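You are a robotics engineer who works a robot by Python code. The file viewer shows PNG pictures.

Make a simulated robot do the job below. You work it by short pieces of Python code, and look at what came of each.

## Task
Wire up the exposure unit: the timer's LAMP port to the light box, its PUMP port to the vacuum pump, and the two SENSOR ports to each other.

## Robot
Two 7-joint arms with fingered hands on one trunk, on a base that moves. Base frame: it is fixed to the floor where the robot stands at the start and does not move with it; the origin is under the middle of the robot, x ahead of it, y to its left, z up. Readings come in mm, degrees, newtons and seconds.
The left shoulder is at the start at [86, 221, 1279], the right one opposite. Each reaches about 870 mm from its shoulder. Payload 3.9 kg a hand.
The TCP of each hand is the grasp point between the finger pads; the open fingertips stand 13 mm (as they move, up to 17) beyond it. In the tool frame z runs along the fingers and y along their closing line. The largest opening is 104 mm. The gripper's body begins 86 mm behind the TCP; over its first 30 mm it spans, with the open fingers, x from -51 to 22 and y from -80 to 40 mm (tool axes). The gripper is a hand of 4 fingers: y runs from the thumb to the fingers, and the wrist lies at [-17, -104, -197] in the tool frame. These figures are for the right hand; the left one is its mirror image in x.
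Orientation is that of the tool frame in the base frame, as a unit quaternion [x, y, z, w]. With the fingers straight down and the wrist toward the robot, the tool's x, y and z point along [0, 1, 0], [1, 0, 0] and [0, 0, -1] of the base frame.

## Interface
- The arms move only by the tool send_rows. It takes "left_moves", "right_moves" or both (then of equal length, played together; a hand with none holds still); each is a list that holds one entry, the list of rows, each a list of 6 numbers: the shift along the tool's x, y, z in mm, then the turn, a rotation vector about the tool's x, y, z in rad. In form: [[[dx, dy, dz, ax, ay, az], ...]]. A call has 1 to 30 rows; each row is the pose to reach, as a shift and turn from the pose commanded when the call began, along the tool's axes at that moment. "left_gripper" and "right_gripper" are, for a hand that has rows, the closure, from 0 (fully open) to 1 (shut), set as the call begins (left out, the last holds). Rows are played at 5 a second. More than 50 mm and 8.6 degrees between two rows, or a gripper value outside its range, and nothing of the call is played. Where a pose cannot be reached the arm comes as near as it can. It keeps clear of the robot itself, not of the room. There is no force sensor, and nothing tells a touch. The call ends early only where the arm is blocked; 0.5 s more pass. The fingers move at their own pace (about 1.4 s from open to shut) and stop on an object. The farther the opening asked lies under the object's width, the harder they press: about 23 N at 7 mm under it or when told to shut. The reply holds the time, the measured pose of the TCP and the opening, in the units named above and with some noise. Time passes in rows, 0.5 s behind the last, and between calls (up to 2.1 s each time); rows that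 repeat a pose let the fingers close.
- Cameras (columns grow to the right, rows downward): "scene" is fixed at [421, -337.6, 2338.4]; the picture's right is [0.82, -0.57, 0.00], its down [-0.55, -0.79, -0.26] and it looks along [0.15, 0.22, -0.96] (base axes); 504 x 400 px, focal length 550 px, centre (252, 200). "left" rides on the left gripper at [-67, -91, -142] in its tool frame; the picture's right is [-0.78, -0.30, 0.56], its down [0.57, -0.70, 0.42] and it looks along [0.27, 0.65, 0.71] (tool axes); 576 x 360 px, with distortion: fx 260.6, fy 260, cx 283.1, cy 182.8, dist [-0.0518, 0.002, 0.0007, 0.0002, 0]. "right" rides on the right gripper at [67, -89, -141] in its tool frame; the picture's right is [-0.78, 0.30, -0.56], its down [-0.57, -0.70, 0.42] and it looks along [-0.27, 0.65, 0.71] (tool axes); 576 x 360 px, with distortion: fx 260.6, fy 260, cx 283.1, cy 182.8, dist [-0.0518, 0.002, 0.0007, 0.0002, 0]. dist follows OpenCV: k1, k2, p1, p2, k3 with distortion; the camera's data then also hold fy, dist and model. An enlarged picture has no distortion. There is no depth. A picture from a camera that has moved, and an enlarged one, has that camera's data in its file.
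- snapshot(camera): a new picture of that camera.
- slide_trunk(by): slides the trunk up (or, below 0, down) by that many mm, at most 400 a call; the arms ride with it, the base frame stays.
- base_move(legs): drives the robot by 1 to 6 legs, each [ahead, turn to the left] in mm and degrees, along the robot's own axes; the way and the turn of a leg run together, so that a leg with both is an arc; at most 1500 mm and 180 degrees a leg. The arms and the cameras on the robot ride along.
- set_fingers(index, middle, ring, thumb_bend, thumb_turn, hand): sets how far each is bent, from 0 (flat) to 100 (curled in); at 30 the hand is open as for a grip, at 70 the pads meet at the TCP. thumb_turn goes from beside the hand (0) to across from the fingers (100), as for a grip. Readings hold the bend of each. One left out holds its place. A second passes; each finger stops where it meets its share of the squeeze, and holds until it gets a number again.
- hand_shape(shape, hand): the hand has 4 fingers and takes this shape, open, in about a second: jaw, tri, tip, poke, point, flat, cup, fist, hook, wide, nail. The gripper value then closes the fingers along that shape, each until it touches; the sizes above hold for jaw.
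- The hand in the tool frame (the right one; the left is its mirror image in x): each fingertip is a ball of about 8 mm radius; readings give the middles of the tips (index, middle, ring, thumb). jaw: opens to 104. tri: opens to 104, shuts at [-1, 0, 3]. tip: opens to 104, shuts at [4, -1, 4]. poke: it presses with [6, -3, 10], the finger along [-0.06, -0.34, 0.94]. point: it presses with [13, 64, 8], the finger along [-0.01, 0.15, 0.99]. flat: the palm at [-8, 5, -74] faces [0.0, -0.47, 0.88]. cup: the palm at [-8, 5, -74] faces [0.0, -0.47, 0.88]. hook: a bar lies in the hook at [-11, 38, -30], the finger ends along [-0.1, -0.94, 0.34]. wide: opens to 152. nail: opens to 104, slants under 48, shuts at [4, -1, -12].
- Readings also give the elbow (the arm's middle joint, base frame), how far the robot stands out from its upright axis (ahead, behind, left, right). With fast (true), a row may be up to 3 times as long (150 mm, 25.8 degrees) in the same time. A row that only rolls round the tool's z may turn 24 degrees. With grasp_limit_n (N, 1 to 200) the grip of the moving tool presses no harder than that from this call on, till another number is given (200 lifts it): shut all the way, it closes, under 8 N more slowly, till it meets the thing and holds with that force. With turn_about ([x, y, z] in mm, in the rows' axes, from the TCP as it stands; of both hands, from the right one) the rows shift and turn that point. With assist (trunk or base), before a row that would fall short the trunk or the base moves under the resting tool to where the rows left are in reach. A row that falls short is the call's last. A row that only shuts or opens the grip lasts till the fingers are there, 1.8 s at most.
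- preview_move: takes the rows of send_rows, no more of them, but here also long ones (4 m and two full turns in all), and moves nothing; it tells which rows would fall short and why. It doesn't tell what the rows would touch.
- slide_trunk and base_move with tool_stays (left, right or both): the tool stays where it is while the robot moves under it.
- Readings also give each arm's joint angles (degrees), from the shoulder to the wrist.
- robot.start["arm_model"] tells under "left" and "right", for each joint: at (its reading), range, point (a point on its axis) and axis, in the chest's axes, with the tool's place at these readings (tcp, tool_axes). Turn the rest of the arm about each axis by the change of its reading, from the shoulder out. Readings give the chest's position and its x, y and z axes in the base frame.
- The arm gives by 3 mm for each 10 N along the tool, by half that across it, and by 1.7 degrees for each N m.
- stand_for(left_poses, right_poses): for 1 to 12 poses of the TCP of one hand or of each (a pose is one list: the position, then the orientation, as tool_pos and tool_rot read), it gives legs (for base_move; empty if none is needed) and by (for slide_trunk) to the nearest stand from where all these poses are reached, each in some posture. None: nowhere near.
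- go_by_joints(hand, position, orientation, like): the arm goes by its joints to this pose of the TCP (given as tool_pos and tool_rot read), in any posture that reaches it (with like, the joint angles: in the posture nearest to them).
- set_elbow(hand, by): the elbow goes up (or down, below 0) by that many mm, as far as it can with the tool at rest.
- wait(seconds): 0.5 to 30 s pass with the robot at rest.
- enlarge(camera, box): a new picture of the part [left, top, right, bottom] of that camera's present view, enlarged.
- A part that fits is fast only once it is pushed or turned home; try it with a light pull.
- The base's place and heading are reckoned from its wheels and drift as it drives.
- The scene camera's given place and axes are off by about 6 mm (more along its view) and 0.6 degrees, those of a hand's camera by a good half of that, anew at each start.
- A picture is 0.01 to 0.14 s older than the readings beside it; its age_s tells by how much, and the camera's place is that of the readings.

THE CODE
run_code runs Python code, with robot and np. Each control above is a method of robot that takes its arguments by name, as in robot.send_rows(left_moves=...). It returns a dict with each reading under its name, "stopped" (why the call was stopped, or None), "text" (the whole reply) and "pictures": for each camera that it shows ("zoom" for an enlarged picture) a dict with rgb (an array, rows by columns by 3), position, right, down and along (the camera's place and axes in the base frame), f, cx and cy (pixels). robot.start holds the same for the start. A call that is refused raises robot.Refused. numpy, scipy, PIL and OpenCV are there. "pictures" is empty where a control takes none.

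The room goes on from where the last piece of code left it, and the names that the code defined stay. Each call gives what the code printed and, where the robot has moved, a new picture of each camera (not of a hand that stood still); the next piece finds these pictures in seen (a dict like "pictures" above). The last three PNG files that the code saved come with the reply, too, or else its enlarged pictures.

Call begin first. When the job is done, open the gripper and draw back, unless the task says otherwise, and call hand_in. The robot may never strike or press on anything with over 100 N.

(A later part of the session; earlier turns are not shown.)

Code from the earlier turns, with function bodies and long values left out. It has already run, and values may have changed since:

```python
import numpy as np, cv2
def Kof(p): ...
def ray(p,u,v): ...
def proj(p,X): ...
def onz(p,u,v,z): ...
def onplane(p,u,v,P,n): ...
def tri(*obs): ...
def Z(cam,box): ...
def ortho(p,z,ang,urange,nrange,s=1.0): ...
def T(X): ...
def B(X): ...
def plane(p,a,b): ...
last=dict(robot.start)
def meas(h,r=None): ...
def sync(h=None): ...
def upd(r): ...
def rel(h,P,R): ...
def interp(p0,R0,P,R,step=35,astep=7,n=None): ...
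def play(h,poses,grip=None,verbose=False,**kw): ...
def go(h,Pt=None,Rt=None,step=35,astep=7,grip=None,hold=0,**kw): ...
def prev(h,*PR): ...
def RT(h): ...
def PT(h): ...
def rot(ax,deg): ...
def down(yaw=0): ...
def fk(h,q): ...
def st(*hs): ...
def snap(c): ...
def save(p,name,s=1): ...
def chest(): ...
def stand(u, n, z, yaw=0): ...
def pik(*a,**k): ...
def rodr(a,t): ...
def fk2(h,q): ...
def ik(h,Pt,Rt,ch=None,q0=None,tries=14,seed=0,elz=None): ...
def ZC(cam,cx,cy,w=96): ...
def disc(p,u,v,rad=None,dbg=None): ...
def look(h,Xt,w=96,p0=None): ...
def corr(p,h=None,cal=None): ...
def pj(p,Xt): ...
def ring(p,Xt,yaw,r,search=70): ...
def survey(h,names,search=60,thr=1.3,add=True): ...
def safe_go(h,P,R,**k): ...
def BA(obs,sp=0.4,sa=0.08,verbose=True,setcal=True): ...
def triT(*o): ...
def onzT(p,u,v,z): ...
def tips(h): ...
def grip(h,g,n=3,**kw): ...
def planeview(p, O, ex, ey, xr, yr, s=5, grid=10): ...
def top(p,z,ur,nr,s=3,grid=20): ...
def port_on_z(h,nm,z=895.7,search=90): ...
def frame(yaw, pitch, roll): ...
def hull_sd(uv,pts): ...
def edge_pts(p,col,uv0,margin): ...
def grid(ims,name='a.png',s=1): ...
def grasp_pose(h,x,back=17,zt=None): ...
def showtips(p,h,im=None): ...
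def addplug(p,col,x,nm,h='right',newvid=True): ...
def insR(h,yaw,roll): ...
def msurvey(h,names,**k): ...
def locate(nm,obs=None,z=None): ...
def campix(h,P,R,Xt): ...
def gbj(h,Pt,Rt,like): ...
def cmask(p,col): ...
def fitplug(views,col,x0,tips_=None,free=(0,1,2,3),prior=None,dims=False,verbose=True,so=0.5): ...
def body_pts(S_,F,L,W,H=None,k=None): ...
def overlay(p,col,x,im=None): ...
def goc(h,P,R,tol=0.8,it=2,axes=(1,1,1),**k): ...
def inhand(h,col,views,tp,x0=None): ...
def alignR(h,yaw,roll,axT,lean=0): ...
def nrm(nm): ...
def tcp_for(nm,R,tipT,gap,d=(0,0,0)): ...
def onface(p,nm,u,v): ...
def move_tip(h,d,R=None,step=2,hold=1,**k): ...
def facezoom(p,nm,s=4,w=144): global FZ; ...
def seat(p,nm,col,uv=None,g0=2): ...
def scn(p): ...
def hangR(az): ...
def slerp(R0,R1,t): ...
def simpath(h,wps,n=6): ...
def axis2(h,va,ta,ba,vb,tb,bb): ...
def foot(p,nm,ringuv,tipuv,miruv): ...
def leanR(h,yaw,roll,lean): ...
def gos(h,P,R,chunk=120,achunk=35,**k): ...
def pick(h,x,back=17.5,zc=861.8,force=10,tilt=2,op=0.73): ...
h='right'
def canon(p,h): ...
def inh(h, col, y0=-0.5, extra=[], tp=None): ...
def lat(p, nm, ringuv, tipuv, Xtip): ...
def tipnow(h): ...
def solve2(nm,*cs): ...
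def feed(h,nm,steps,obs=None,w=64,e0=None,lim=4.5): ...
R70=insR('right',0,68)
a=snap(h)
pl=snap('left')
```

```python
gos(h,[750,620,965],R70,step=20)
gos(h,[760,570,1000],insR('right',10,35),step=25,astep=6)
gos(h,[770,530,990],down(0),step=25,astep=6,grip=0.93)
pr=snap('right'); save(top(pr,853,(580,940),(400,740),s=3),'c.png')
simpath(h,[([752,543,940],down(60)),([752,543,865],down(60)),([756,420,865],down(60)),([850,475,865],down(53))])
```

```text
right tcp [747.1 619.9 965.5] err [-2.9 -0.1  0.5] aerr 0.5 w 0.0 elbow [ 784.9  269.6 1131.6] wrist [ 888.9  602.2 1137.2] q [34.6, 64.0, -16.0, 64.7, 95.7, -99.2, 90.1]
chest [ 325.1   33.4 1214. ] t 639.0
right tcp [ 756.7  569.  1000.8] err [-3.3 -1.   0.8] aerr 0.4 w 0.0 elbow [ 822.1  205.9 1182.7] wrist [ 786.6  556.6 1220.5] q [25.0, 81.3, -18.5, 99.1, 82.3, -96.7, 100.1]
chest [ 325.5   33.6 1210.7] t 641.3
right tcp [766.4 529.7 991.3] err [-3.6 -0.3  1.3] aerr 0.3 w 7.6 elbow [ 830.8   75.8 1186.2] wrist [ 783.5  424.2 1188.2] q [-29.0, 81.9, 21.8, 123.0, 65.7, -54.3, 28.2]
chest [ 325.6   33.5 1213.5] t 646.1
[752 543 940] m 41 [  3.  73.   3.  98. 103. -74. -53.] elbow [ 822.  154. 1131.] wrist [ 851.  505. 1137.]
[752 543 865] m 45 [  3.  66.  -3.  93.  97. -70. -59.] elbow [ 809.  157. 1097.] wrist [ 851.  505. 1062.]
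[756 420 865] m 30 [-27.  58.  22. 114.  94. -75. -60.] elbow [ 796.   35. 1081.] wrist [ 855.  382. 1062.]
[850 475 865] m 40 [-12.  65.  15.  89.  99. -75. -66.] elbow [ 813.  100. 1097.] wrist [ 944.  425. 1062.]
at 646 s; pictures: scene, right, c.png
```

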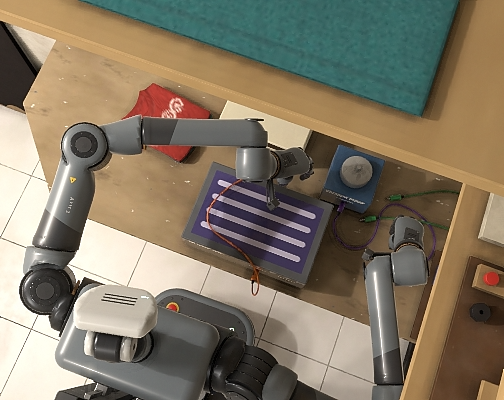

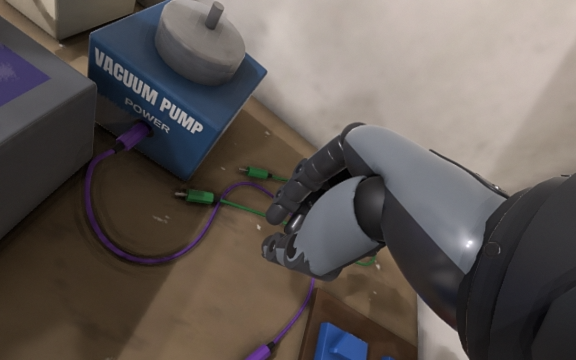

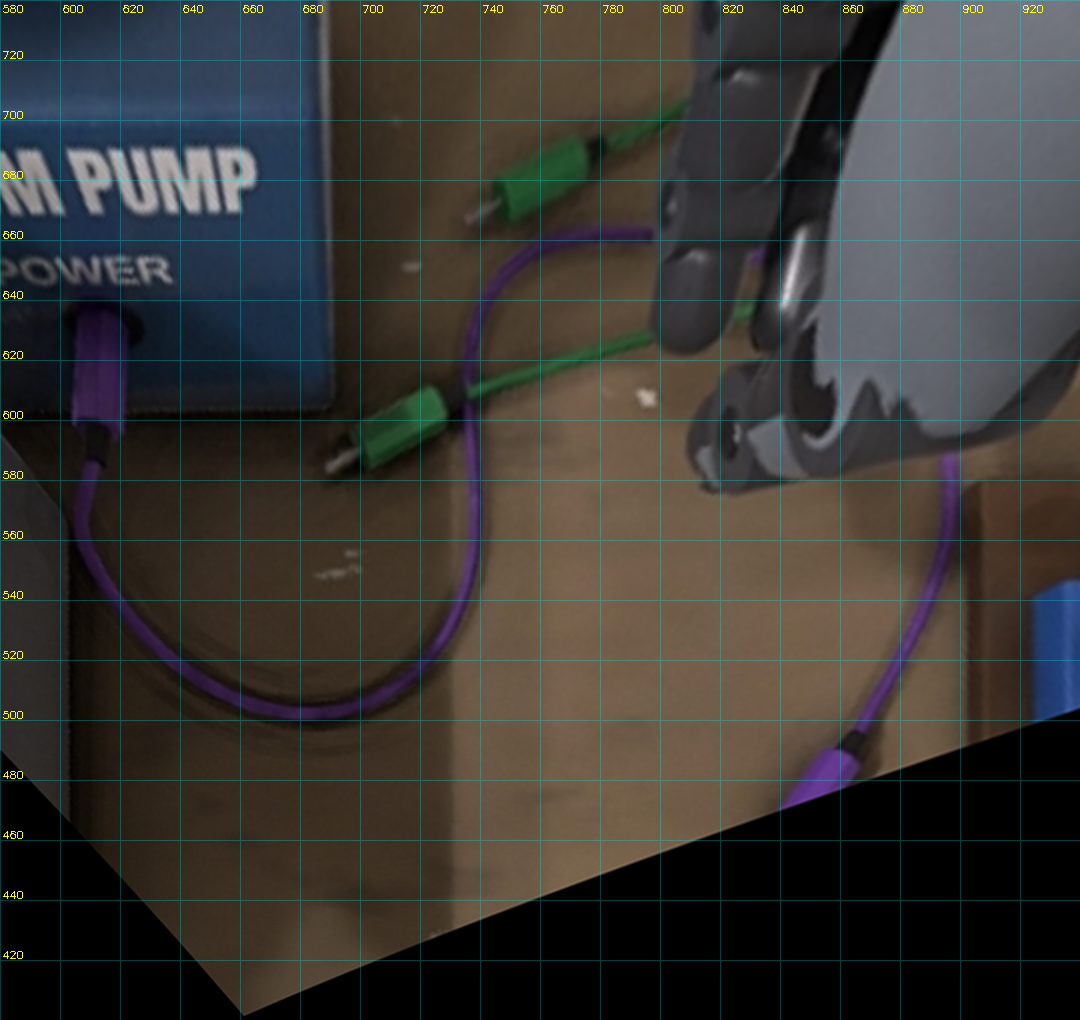

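```python
R=down(60)
gos(h,[750,556,940],R,step=25,astep=6)
goc(h,[747.6,555,878],R,step=15,hold=1,axes=(1,1,0)); st(h); tips(h)
a=look(h,[738,555,853],w=130); save(top(a,852.5,(700,780),(500,600),s=8,grid=10),'a.png'); save(a,'b.png')
P_,R_=meas(h); print([T(P_+R_@np.array(t)) for t in last['right_fingertips']])
```

```text
right tcp [747.7 555.4 939.7] err [-2.3 -0.6 -0.3] aerr 0.4 w 7.6 elbow [ 822.1  169.4 1142.5] wrist [ 846.1  518.6 1137.3] q [6.8, 76.7, -3.2, 96.1, 106.2, -71.6, -53.8]
chest [ 325.6   34.5 1208.9] t 649.1
right tcp [747.5 554.7 878.5] err [-1.9 -0.1  0.5] aerr 0.3 w 7.6 elbow [ 817.5  167.4 1117.8] wrist [ 846.   517.  1075.2] q [6.4, 71.3, -7.6, 93.0, 101.9, -68.0, -57.8]
chest [ 325.7   34.5 1208.9] t 651.2
tri 7.6 [68.0, 67.0, 95.0, 67.0, 100.0] [[8.2, 11.1, 4.6], [-11.0, 10.5, 3.9], [-30.7, -6.5, -54.2], [0.4, -12.3, 3.2]]
[array([733.8, 553.1, 873.8]), array([743.9, 569.5, 874.6]), array([768.2, 578.1, 932.8]), array([758. , 548.2, 875.3])]
at 651 s; pictures: scene, right, a.png, b.png
```

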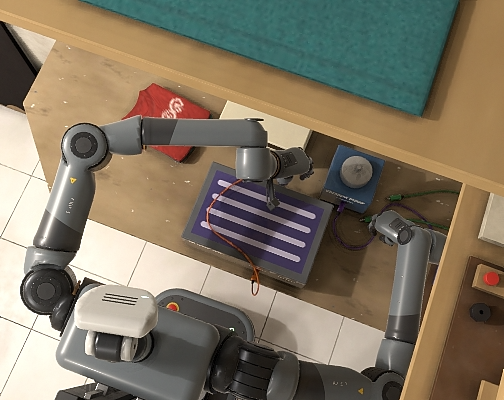

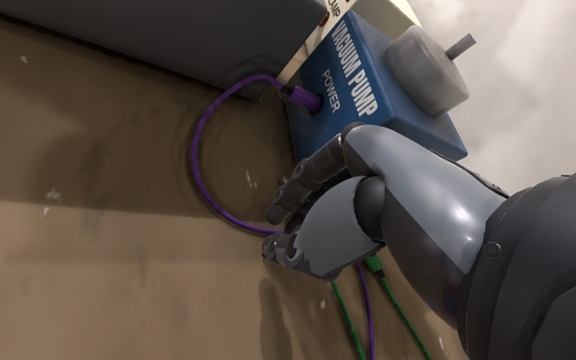

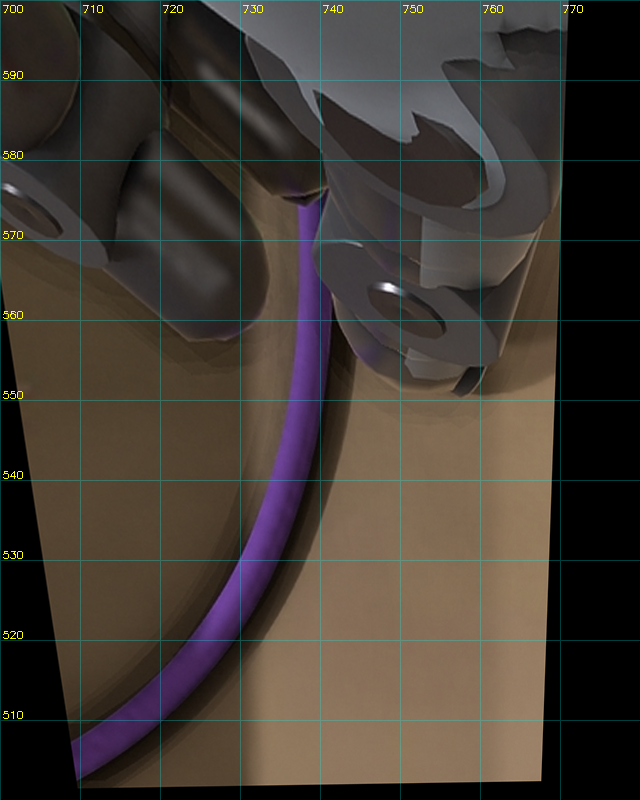

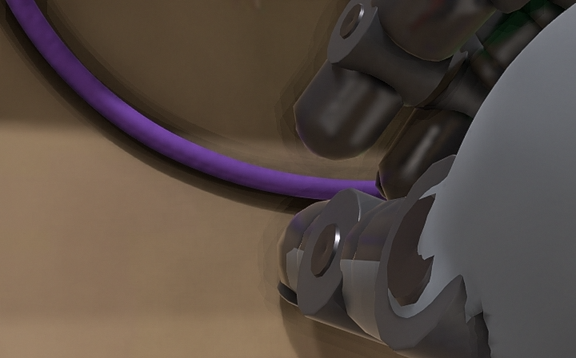

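```python
go(h,PT(h)*[1,1,0]+[0,0,863.2],R,step=3,hold=1); st(h)
go(h,PT(h)+[0,-40,0],R,step=6,hold=1); st(h); a=snap(h)
go(h,PT(h)+[-3,-85,0],R,step=8,hold=1); st(h); b=snap(h)
go(h,PT(h)+[0,0,25],R,step=6); gos(h,[780,500,1000],down(10),step=25)
pr=snap('right'); save(top(pr,853,(580,940),(380,740),s=3),'c.png'); grid([a,b],'a.png')
```

```text
right tcp [747.7 553.6 863.8] err [-1.7 -1.2  0.6] aerr 0.3 w 7.7 elbow [ 815.   167.3 1114.8] wrist [ 845.2  518.2 1062.5] q [6.9, 71.0, -9.6, 92.1, 101.9, -66.5, -58.7]
chest [ 325.8   35.4 1208.5] t 652.5
right tcp [746.8 513.7 863.9] err [-2.5 -1.1  0.7] aerr 0.3 w 7.7 elbow [ 822.1  129.6 1128. ] wrist [ 845.3  477.4 1061.6] q [-5.2, 74.7, -2.5, 100.1, 104.5, -63.3, -58.6]
chest [ 325.9   35.5 1208.4] t 654.4
right tcp [744.1 429.7 864.5] err [-2.2 -0.   1.3] aerr 0.3 w 8.5 elbow [ 827.7   50.6 1154.8] wrist [ 842.2  392.2 1062.9] q [-32.2, 75.2, 16.3, 113.9, 106.3, -58.9, -60.4]
chest [ 326.    34.7 1212.8] t 657.3
right tcp [ 776.7  499.1 1001. ] err [-3.3 -0.9  1. ] aerr 0.5 w 8.2 elbow [ 829.2   47.6 1212. ] wrist [ 811.9  397.9 1196.8] q [-46.0, 83.5, 39.4, 123.4, 82.0, -50.1, 10.2]
chest [ 324.9   33.1 1207. ] t 661.6
at 662 s; pictures: scene, right, c.png, a.png
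```

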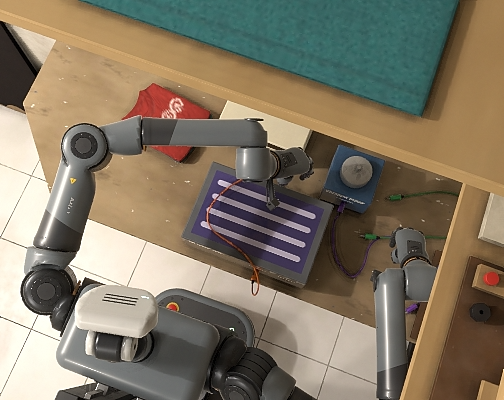

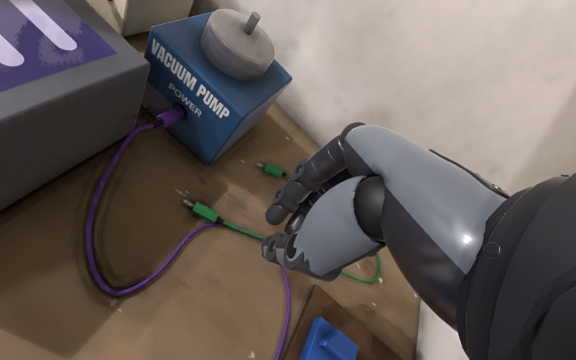

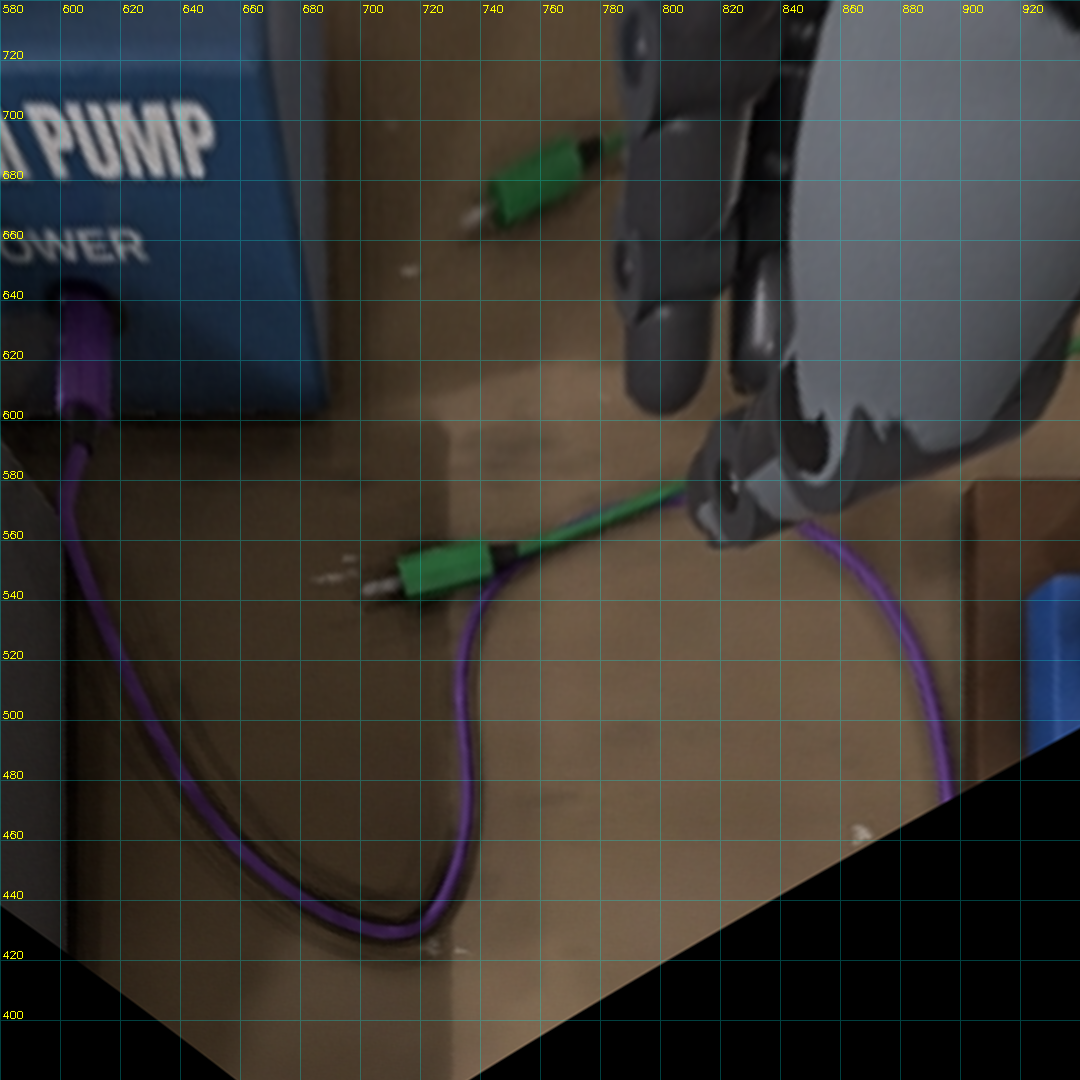

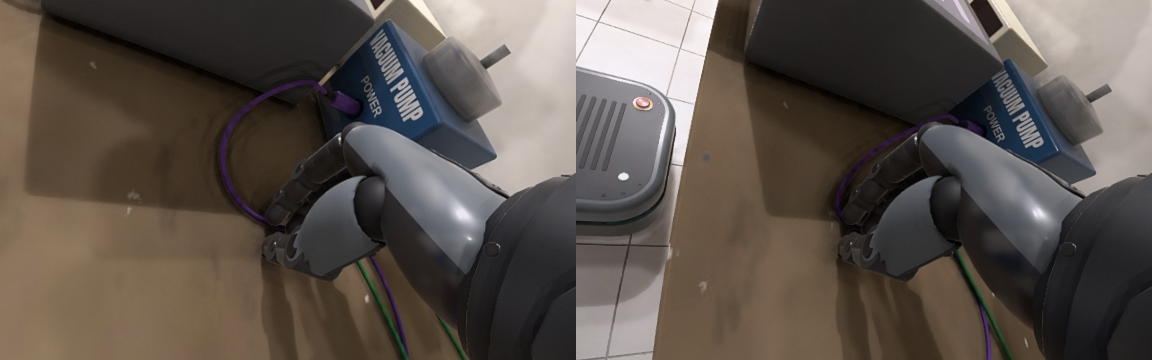

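```python
gos(h,[870,440,990],down(55),step=25,astep=6,grip=0.73)
pr=snap('right'); save(top(pr,855,(680,980),(320,640),s=3),'c.png')
```

```text
right tcp [867.7 438.1 990.7] err [-2.3 -1.9  0.7] aerr 0.3 w 28.4 elbow [ 833.2   62.  1178.9] wrist [ 962.8  390.9 1186.8] q [-31.1, 78.7, 36.6, 95.4, 116.2, -80.2, -64.2]
chest [ 325.4   34.3 1211.7] t 664.1
at 664 s; pictures: scene, right, c.png
```

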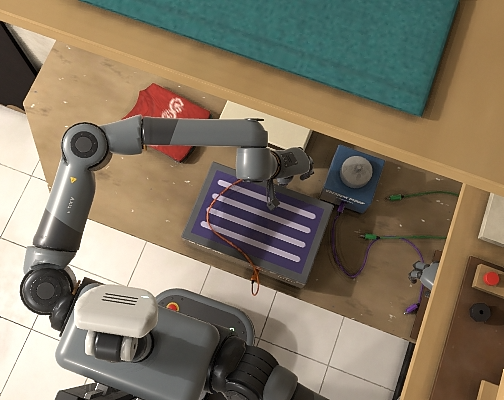

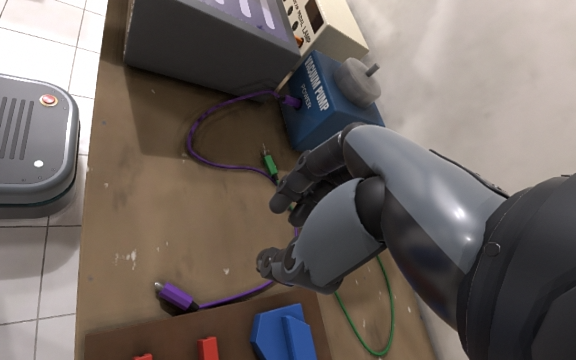

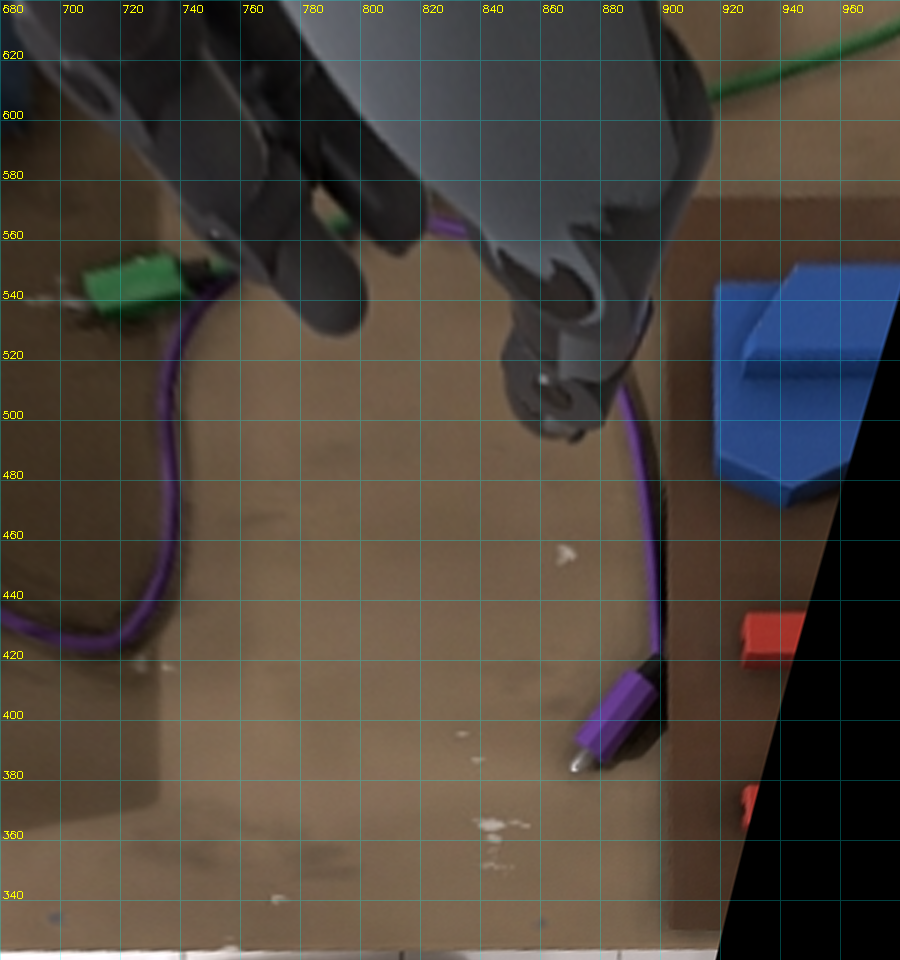

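```python
gos(h,[890,405,930],down(53),step=25,grip=0.965)
a=look(h,[886,402,857],w=110)
x2=fitplug([a],'purple',[877,390,856.5,143,0,0],free=(0,1,3)); save(overlay(a,'purple',x2),'a.png',2)
P,R=grasp_pose(h,x2,back=14); print(P); tips(h)
```

```text
right tcp [887.4 403.4 931.9] err [-2.6 -1.6  1.9] aerr 0.1 w 7.0 elbow [ 823.8   39.7 1159. ] wrist [ 981.1  354.1 1126.8] q [-35.5, 73.4, 34.9, 94.8, 113.7, -76.9, -69.8]
chest [ 325.6   34.1 1209.1] t 665.2
purple S [881.1 385.9 856.5] ypr [142.3   0.    0. ] dims  tip [875.4 378.6 856.5] [214] off 
[889.6 397.  862.7]
tri 7.0 [68.0, 68.0, 95.0, 67.0, 100.0] [[7.9, 9.4, 3.8], [-10.4, 11.0, 4.1], [-30.7, -6.5, -54.2], [0.1, -12.2, 2.7]]
at 665 s; pictures: scene, right, a.png
```

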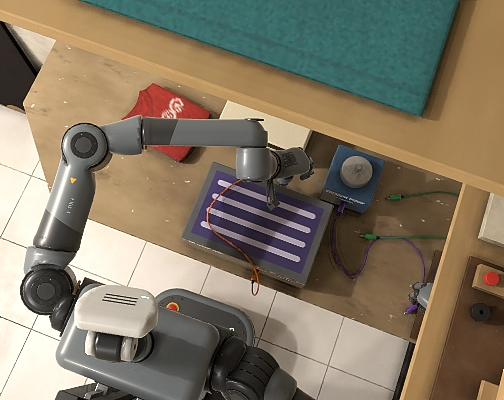

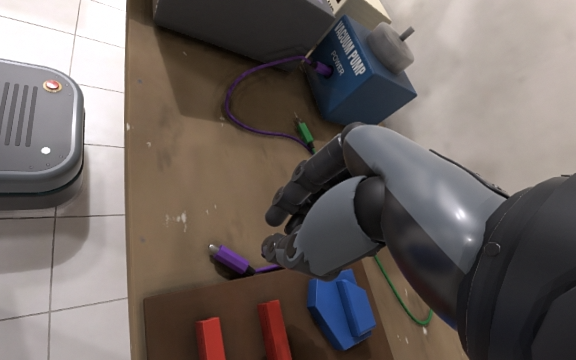

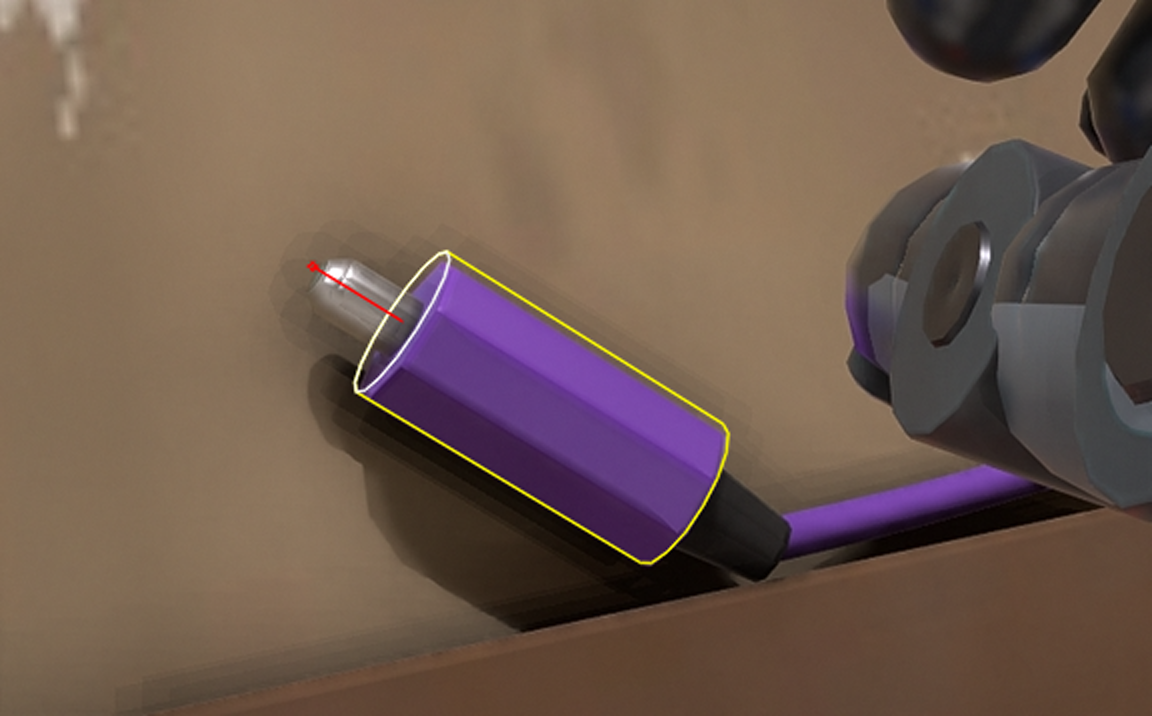

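```python
P=P+np.array([0.5,-0.4,0])
goc(h,[P[0],P[1],882],R,step=12,hold=1,axes=(1,1,0)); st(h); tips(h)
a=look(h,[886,398,857],w=110)
for z_ in (873,871,869.5,868):
    go(h,PT(h)*[1,1,0]+[0,0,z_],R,step=3,hold=1); e=T(meas(h)[0])-PT(h); print(z_,e)
    if e[2]>2.2: break
b=look(h,[886,398,857],w=110); tips(h); grid([a,b],'a.png')
```

```text
right tcp [889.7 395.5 883. ] err [-3.4 -2.   1. ] aerr 0.1 w 4.5 elbow [ 822.1   40.2 1143.4] wrist [ 982.9  345.4 1078.3] q [-33.7, 71.0, 28.4, 92.7, 111.8, -73.2, -73.6]
chest [ 325.4   34.2 1209.6] t 668.1
tri 4.5 [69.0, 69.0, 95.0, 68.0, 100.0] [[7.9, 9.4, 3.8], [-10.7, 9.4, 4.4], [-30.7, -6.5, -54.2], [0.1, -10.3, 1.9]]
873 [-2.2 -1.4  1.4]
871 [-2.9  0.3  1.7]
869.5 [-3.   0.1  1. ]
868 [-1.1 -1.   1.9]
tri 3.0 [69.0, 68.0, 95.0, 69.0, 100.0] [[7.9, 9.4, 3.8], [-11.1, 9.6, 3.7], [-30.7, -6.5, -54.2], [-0.8, -11.3, 2.6]]
at 671 s; pictures: scene, right, a.png
```

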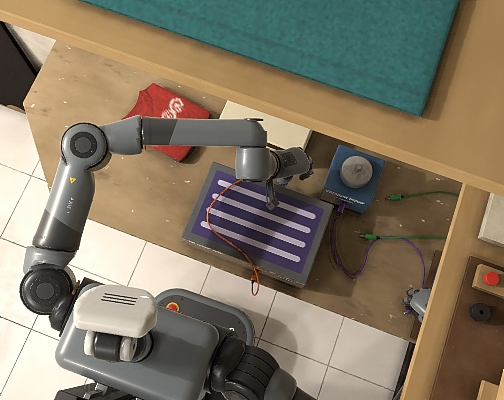

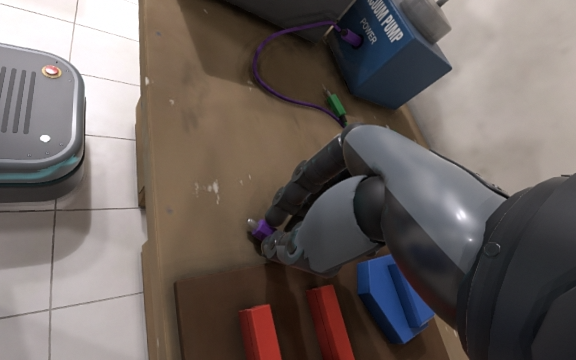

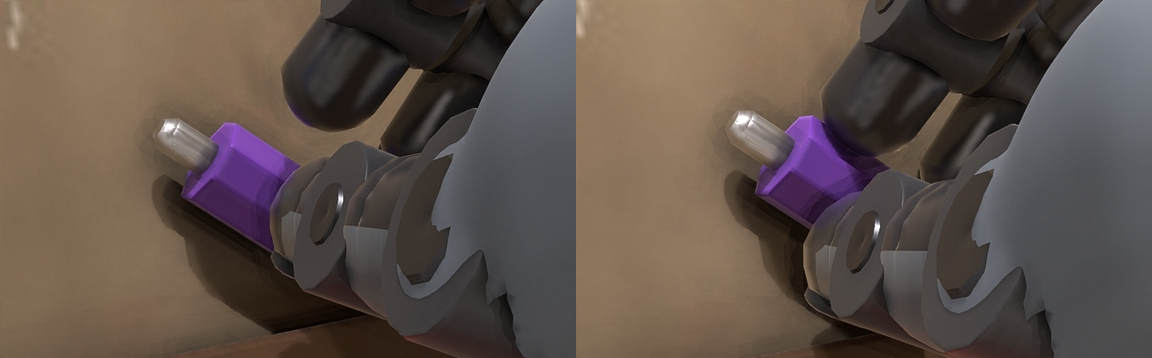

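```python
go(h,PT(h)+[-20,3,0],R,step=4,hold=1); st(h); a=look(h,PT(h),w=110)
go(h,PT(h)+[-42,-3,0],R,step=6,hold=1); st(h); b=look(h,PT(h),w=110)
go(h,PT(h)+[0,0,20],R,step=5); gos(h,PT(h)+[0,5,35],R,grip=0.73,hold=2)
c=look(h,[825,398,857],w=130); grid([a,b,c],'a.png')
```

```text
right tcp [871.5 399.6 870.8] err [-1.6 -0.9  2.8] aerr 0.2 w 2.9 elbow [ 821.2   35.  1141. ] wrist [ 963.5  348.5 1067.2] q [-34.6, 70.9, 26.6, 95.9, 111.1, -69.7, -71.9]
chest [ 324.3   33.9 1208.9] t 673.3
right tcp [829.3 397.3 871.2] err [-1.8 -0.1  3.2] aerr 0.2 w 4.6 elbow [ 816.2   18.9 1142.3] wrist [ 921.6  346.  1067.3] q [-39.1, 69.2, 28.2, 105.6, 108.3, -65.7, -66.0]
chest [ 324.3   33.9 1208.9] t 675.8
right tcp [829.9 401.8 923. ] err [-1.2 -0.7  0. ] aerr 0.1 w 27.4 elbow [ 820.3   16.3 1158.1] wrist [ 921.1  351.9 1120. ] q [-41.8, 71.1, 36.7, 108.2, 111.0, -70.2, -61.8]
chest [ 324.6   34.2 1208.6] t 678.1
at 678 s; pictures: scene, right, a.png
```

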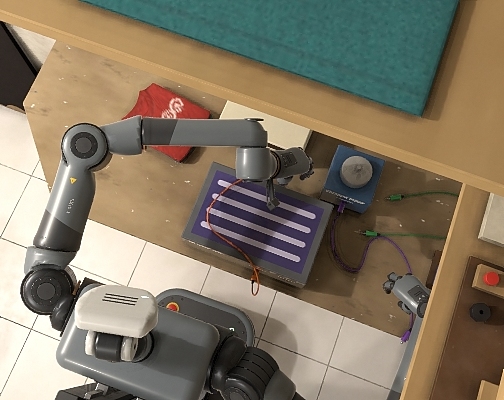

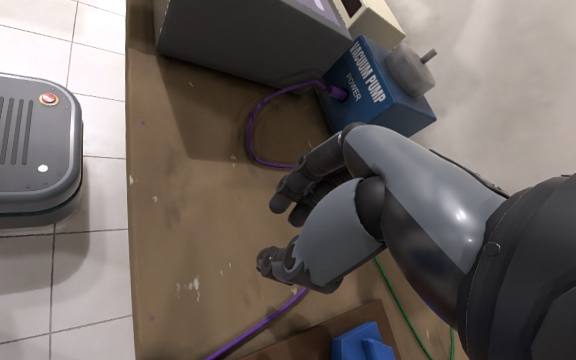

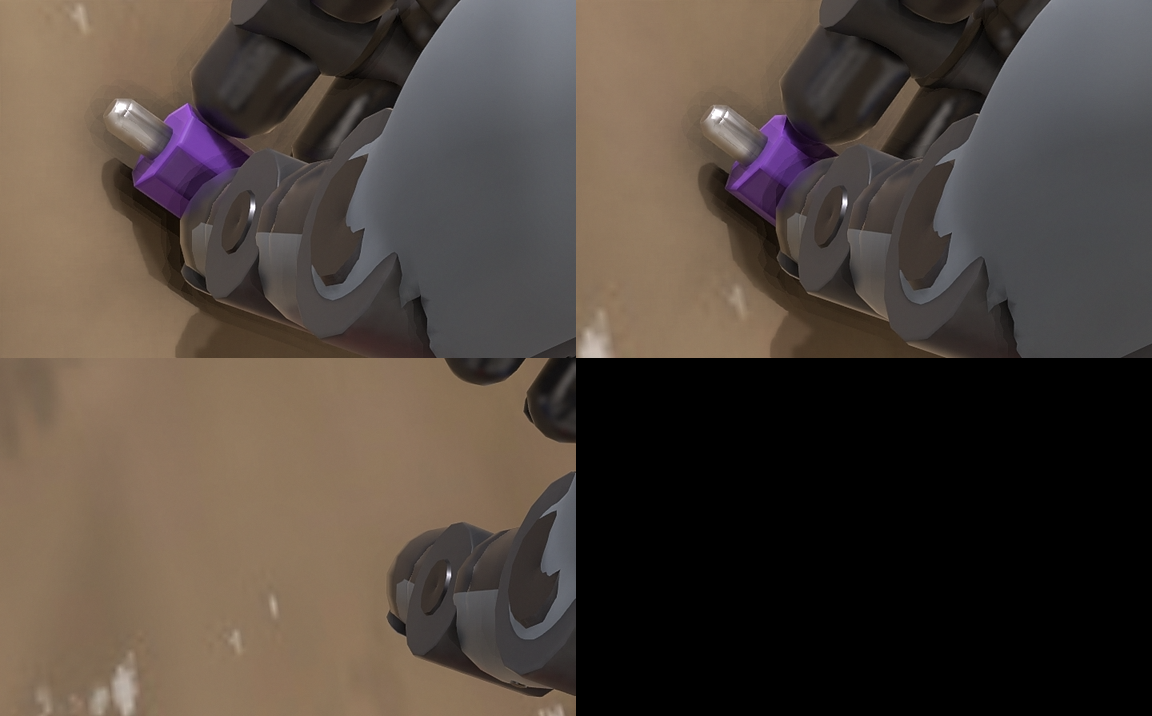

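```python
gos(h,[880,390,990],down(70),step=25,astep=6)
pr=snap('right'); save(top(pr,855,(720,1000),(260,600),s=3),'c.png')
z=ZC('scene',400,310,96); save(z,'a.png',2)
```

```text
right tcp [877.8 390.4 990.8] err [-2.2  0.4  0.8] aerr 0.3 w 27.9 elbow [ 831.6   51.4 1178.3] wrist [ 982.6  370.2 1187.7] q [-35.5, 78.3, 41.7, 93.5, 120.3, -91.8, -79.3]
chest [ 326.2   34.1 1205.7] t 679.2
at 679 s; pictures: scene, right, c.png, a.png
```

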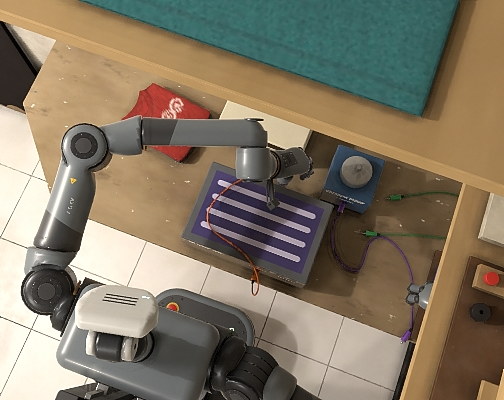

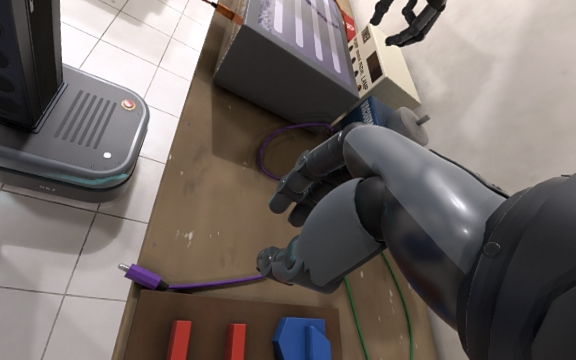

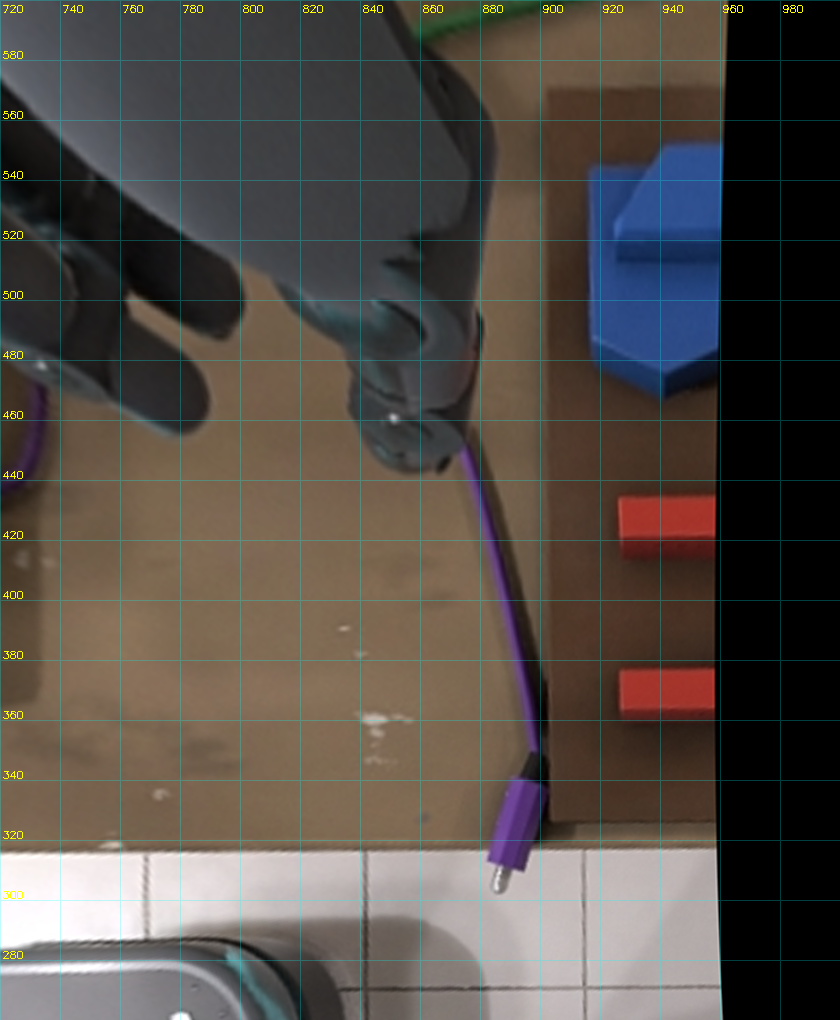

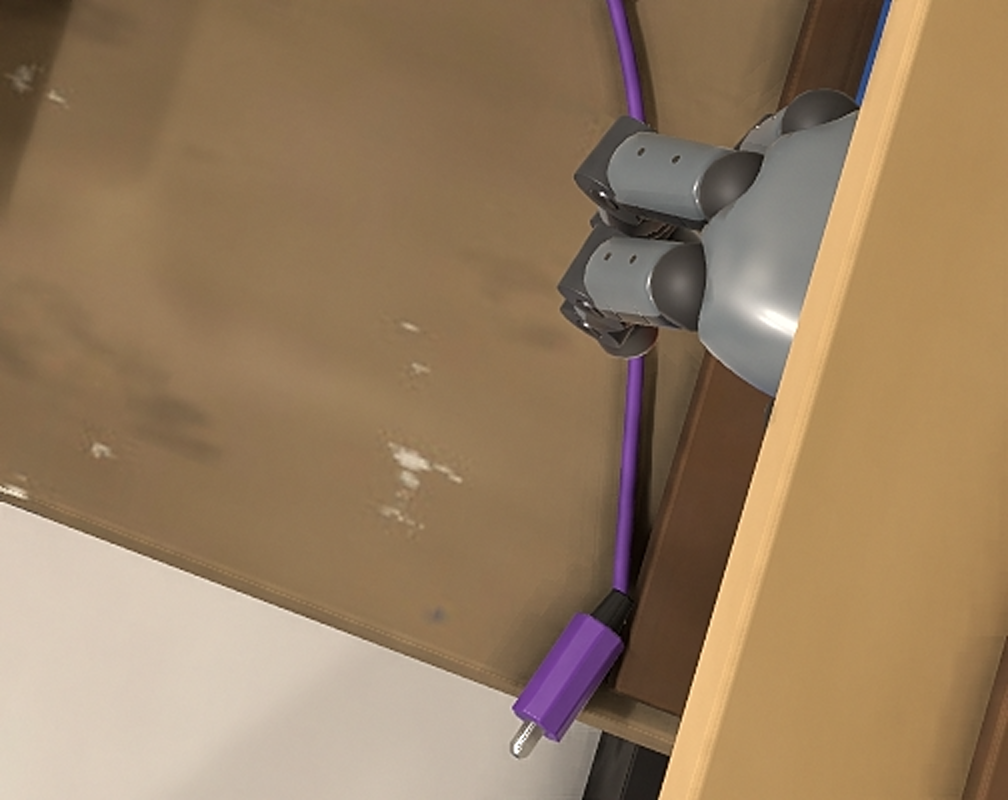

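```python
R=down(74)
print(prev(h,([893,325,925],R),([893,320,862],R)).split('\n')[0]); simpath(h,[([893,325,925],R),([893,320,862],R)])
gos(h,[893,335,925],R,step=20)
a=look(h,[893,322,857],w=110)
x2=fitplug([a],'purple',[889,311,856.5,165,0,0],free=(0,1,3)); save(overlay(a,'purple',x2),'a.png',2)
save(top(a,858,(860,930),(285,360),s=10,grid=10),'b.png')
```

```text
every row is in reach
[893 325 925] m 18 [-38.  65.  42.  96. 111. -97. -89.] elbow [ 813.   13. 1129.] wrist [ 998.  312. 1122.]
[893 320 862] m 23 [-35.  63.  34.  93. 107. -92. -94.] elbow [ 807.   15. 1111.] wrist [ 998.  307. 1059.]
right tcp [890.5 333.4 924.2] err [-2.5 -1.6 -0.8] aerr 0.4 w 27.9 elbow [ 818.4   18.4 1155.5] wrist [ 994.2  321.6 1123.9] q [-40.6, 70.4, 39.9, 95.2, 115.5, -92.0, -89.9]
chest [ 325.2   33.9 1209.6] t 680.7
purple S [893.5 309.9 856.5] ypr [165.7   0.    0. ] dims  tip [891.3 301.  856.5] [224] off
at 681 s; pictures: scene, right, a.png, b.png
```

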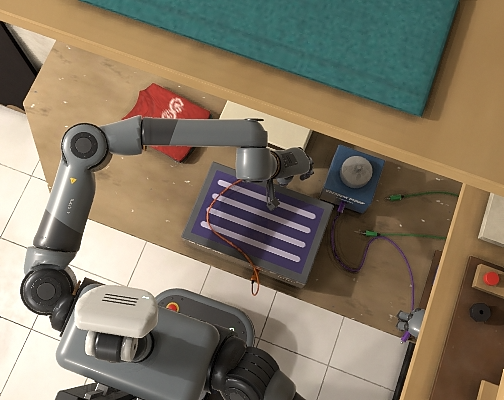

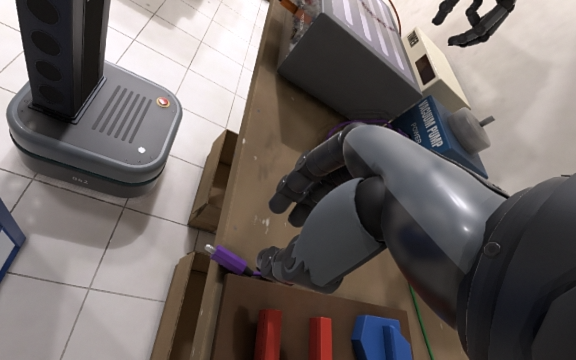

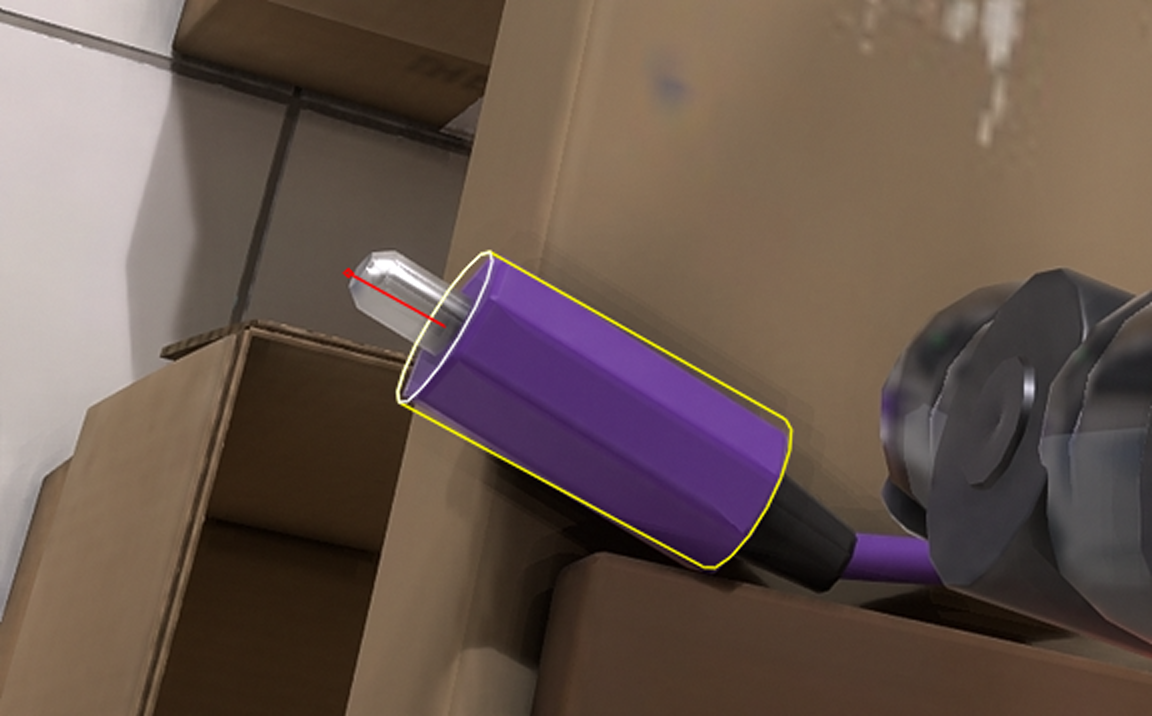

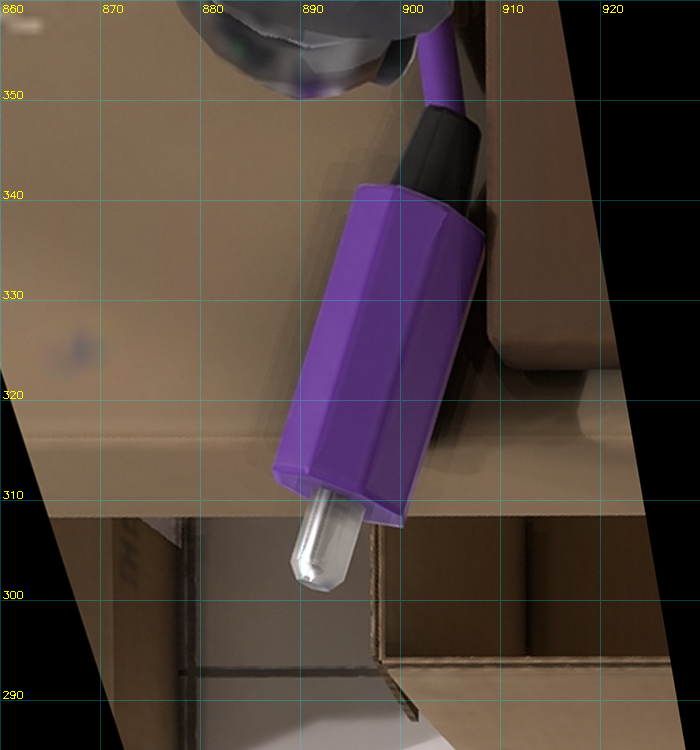

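```python
P,R0=grasp_pose(h,x2,back=16.5); R=R0@rot([1,0,0],8)
P=P+1.8*R0[:,1]*-1*0   # centred; the tilt moves the groove by under 2 mm
C=np.array([P[0],P[1],856.5]); P=C-R@np.array([0,-0.5,14.0]); print(P)
gos(h,P+[0,0,35],R,grip=0.965,hold=3)
goc(h,P+[0,0,10],R,step=10,hold=1,axes=(1,1,0)); st(h); tips(h)
a=look(h,C,w=110)
for dz in (3,1,-0.5,-2):
    go(h,PT(h)*[1,1,0]+[0,0,P[2]+dz],R,step=3,hold=1); e=T(meas(h)[0])-PT(h); print(PT(h),e)
    if e[2]>2.2: break
b=look(h,C,w=110); tips(h); grid([a,b],'a.png')
```

```text
[895.2 326.5 870.3]
right tcp [893.7 324.5 906.1] err [-1.5 -2.   0.8] aerr 0.2 w 3.7 elbow [ 819.8    7.5 1166.5] wrist [ 970.9  323.2 1115.4] q [-45.2, 71.4, 39.0, 100.7, 109.5, -86.8, -89.5]
chest [ 325.    34.3 1206.4] t 682.2
right tcp [896.7 325.8 881.2] err [-0.9 -1.4  0.9] aerr 0.2 w 4.2 elbow [ 820.5   15.4 1155.1] wrist [ 974.1  324.3 1090.2] q [-42.6, 71.1, 34.1, 98.5, 108.1, -84.8, -91.3]
chest [ 325.1   34.4 1206.4] t 684.4
tri 4.2 [69.0, 69.0, 95.0, 68.0, 100.0] [[7.7, 9.2, 3.8], [-11.6, 9.8, 4.1], [-29.9, -6.8, -53.9], [0.2, -9.4, 2.1]]
[897.6 327.2 873.3] [-3.4 -1.   1.9]
[897.6 327.2 871.3] [-1.7  0.1  0.7]
[897.6 327.2 869.8] [-1.9  0.5  0.1]
[897.6 327.2 868.3] [-1.8  0.8  0.1]
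tri 4.7 [69.0, 69.0, 95.0, 68.0, 100.0] [[7.7, 9.2, 3.8], [-11.6, 9.8, 4.1], [-29.9, -6.8, -53.9], [-0.1, -10.8, 2.5]]
at 688 s; pictures: scene, right, a.png
```

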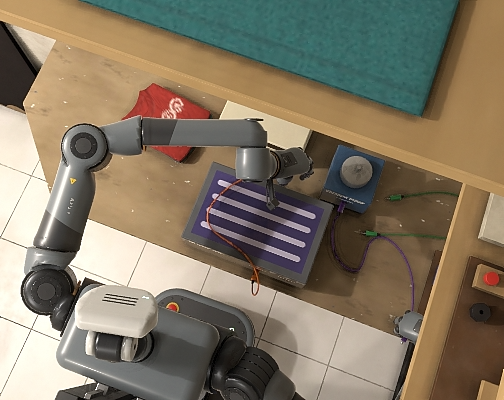

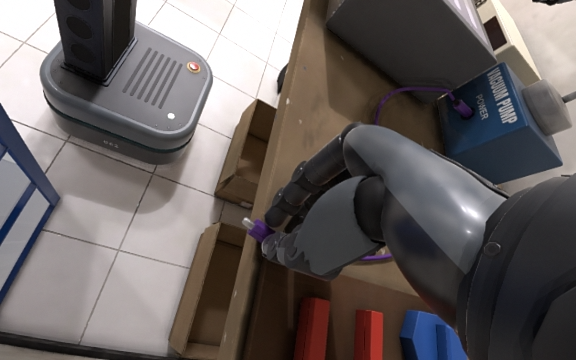

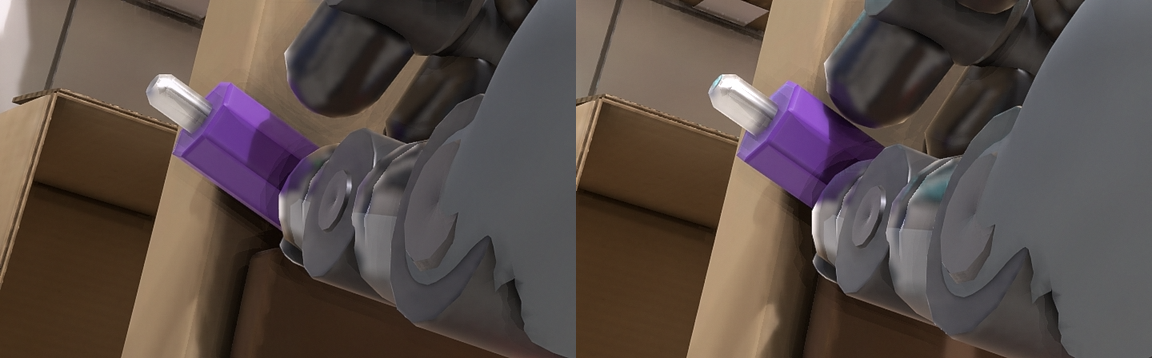

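```python
for i in range(2):
    go(h,PT(h)+[0,0,-1.3],R,hold=1); e=T(meas(h)[0])-PT(h); print(PT(h),e)
    if e[2]>1.8: break
a=look(h,PT(h),w=110)
go(h,PT(h)+[-12,2,0],R,step=3,hold=1); st(h); b=look(h,PT(h),w=110)
go(h,PT(h)+[-20,8,0],R,step=4,hold=1); st(h); c=look(h,PT(h),w=110); tips(h)
grid([a,b,c],'a.png')
```

```text
[897.6 327.2 867. ] [-1.6  0.8  1.2]
[897.6 327.2 865.7] [-1.7  0.7  2.6]
right tcp [883.7 329.6 868.8] err [-1.9  0.4  3.1] aerr 0.4 w 2.8 elbow [ 818.9   14.1 1154. ] wrist [ 960.5  325.7 1079.1] q [-42.3, 70.7, 31.5, 100.3, 106.8, -82.0, -90.5]
chest [ 324.3   32.9 1209.3] t 690.3
right tcp [864.  334.3 871.4] err [-1.6 -2.8  5.7] aerr 0.5 w 2.8 elbow [ 816.6   10.2 1154.2] wrist [ 940.5  331.5 1081.7] q [-42.7, 70.5, 31.4, 104.2, 105.9, -80.6, -86.9]
chest [ 324.5   31.6 1209. ] t 692.9
tri 2.8 [68.0, 69.0, 95.0, 68.0, 100.0] [[8.1, 9.7, 3.4], [-11.2, 9.1, 4.5], [-29.9, -6.8, -53.9], [1.0, -12.4, 3.3]]
at 693 s; pictures: scene, right, a.png
```

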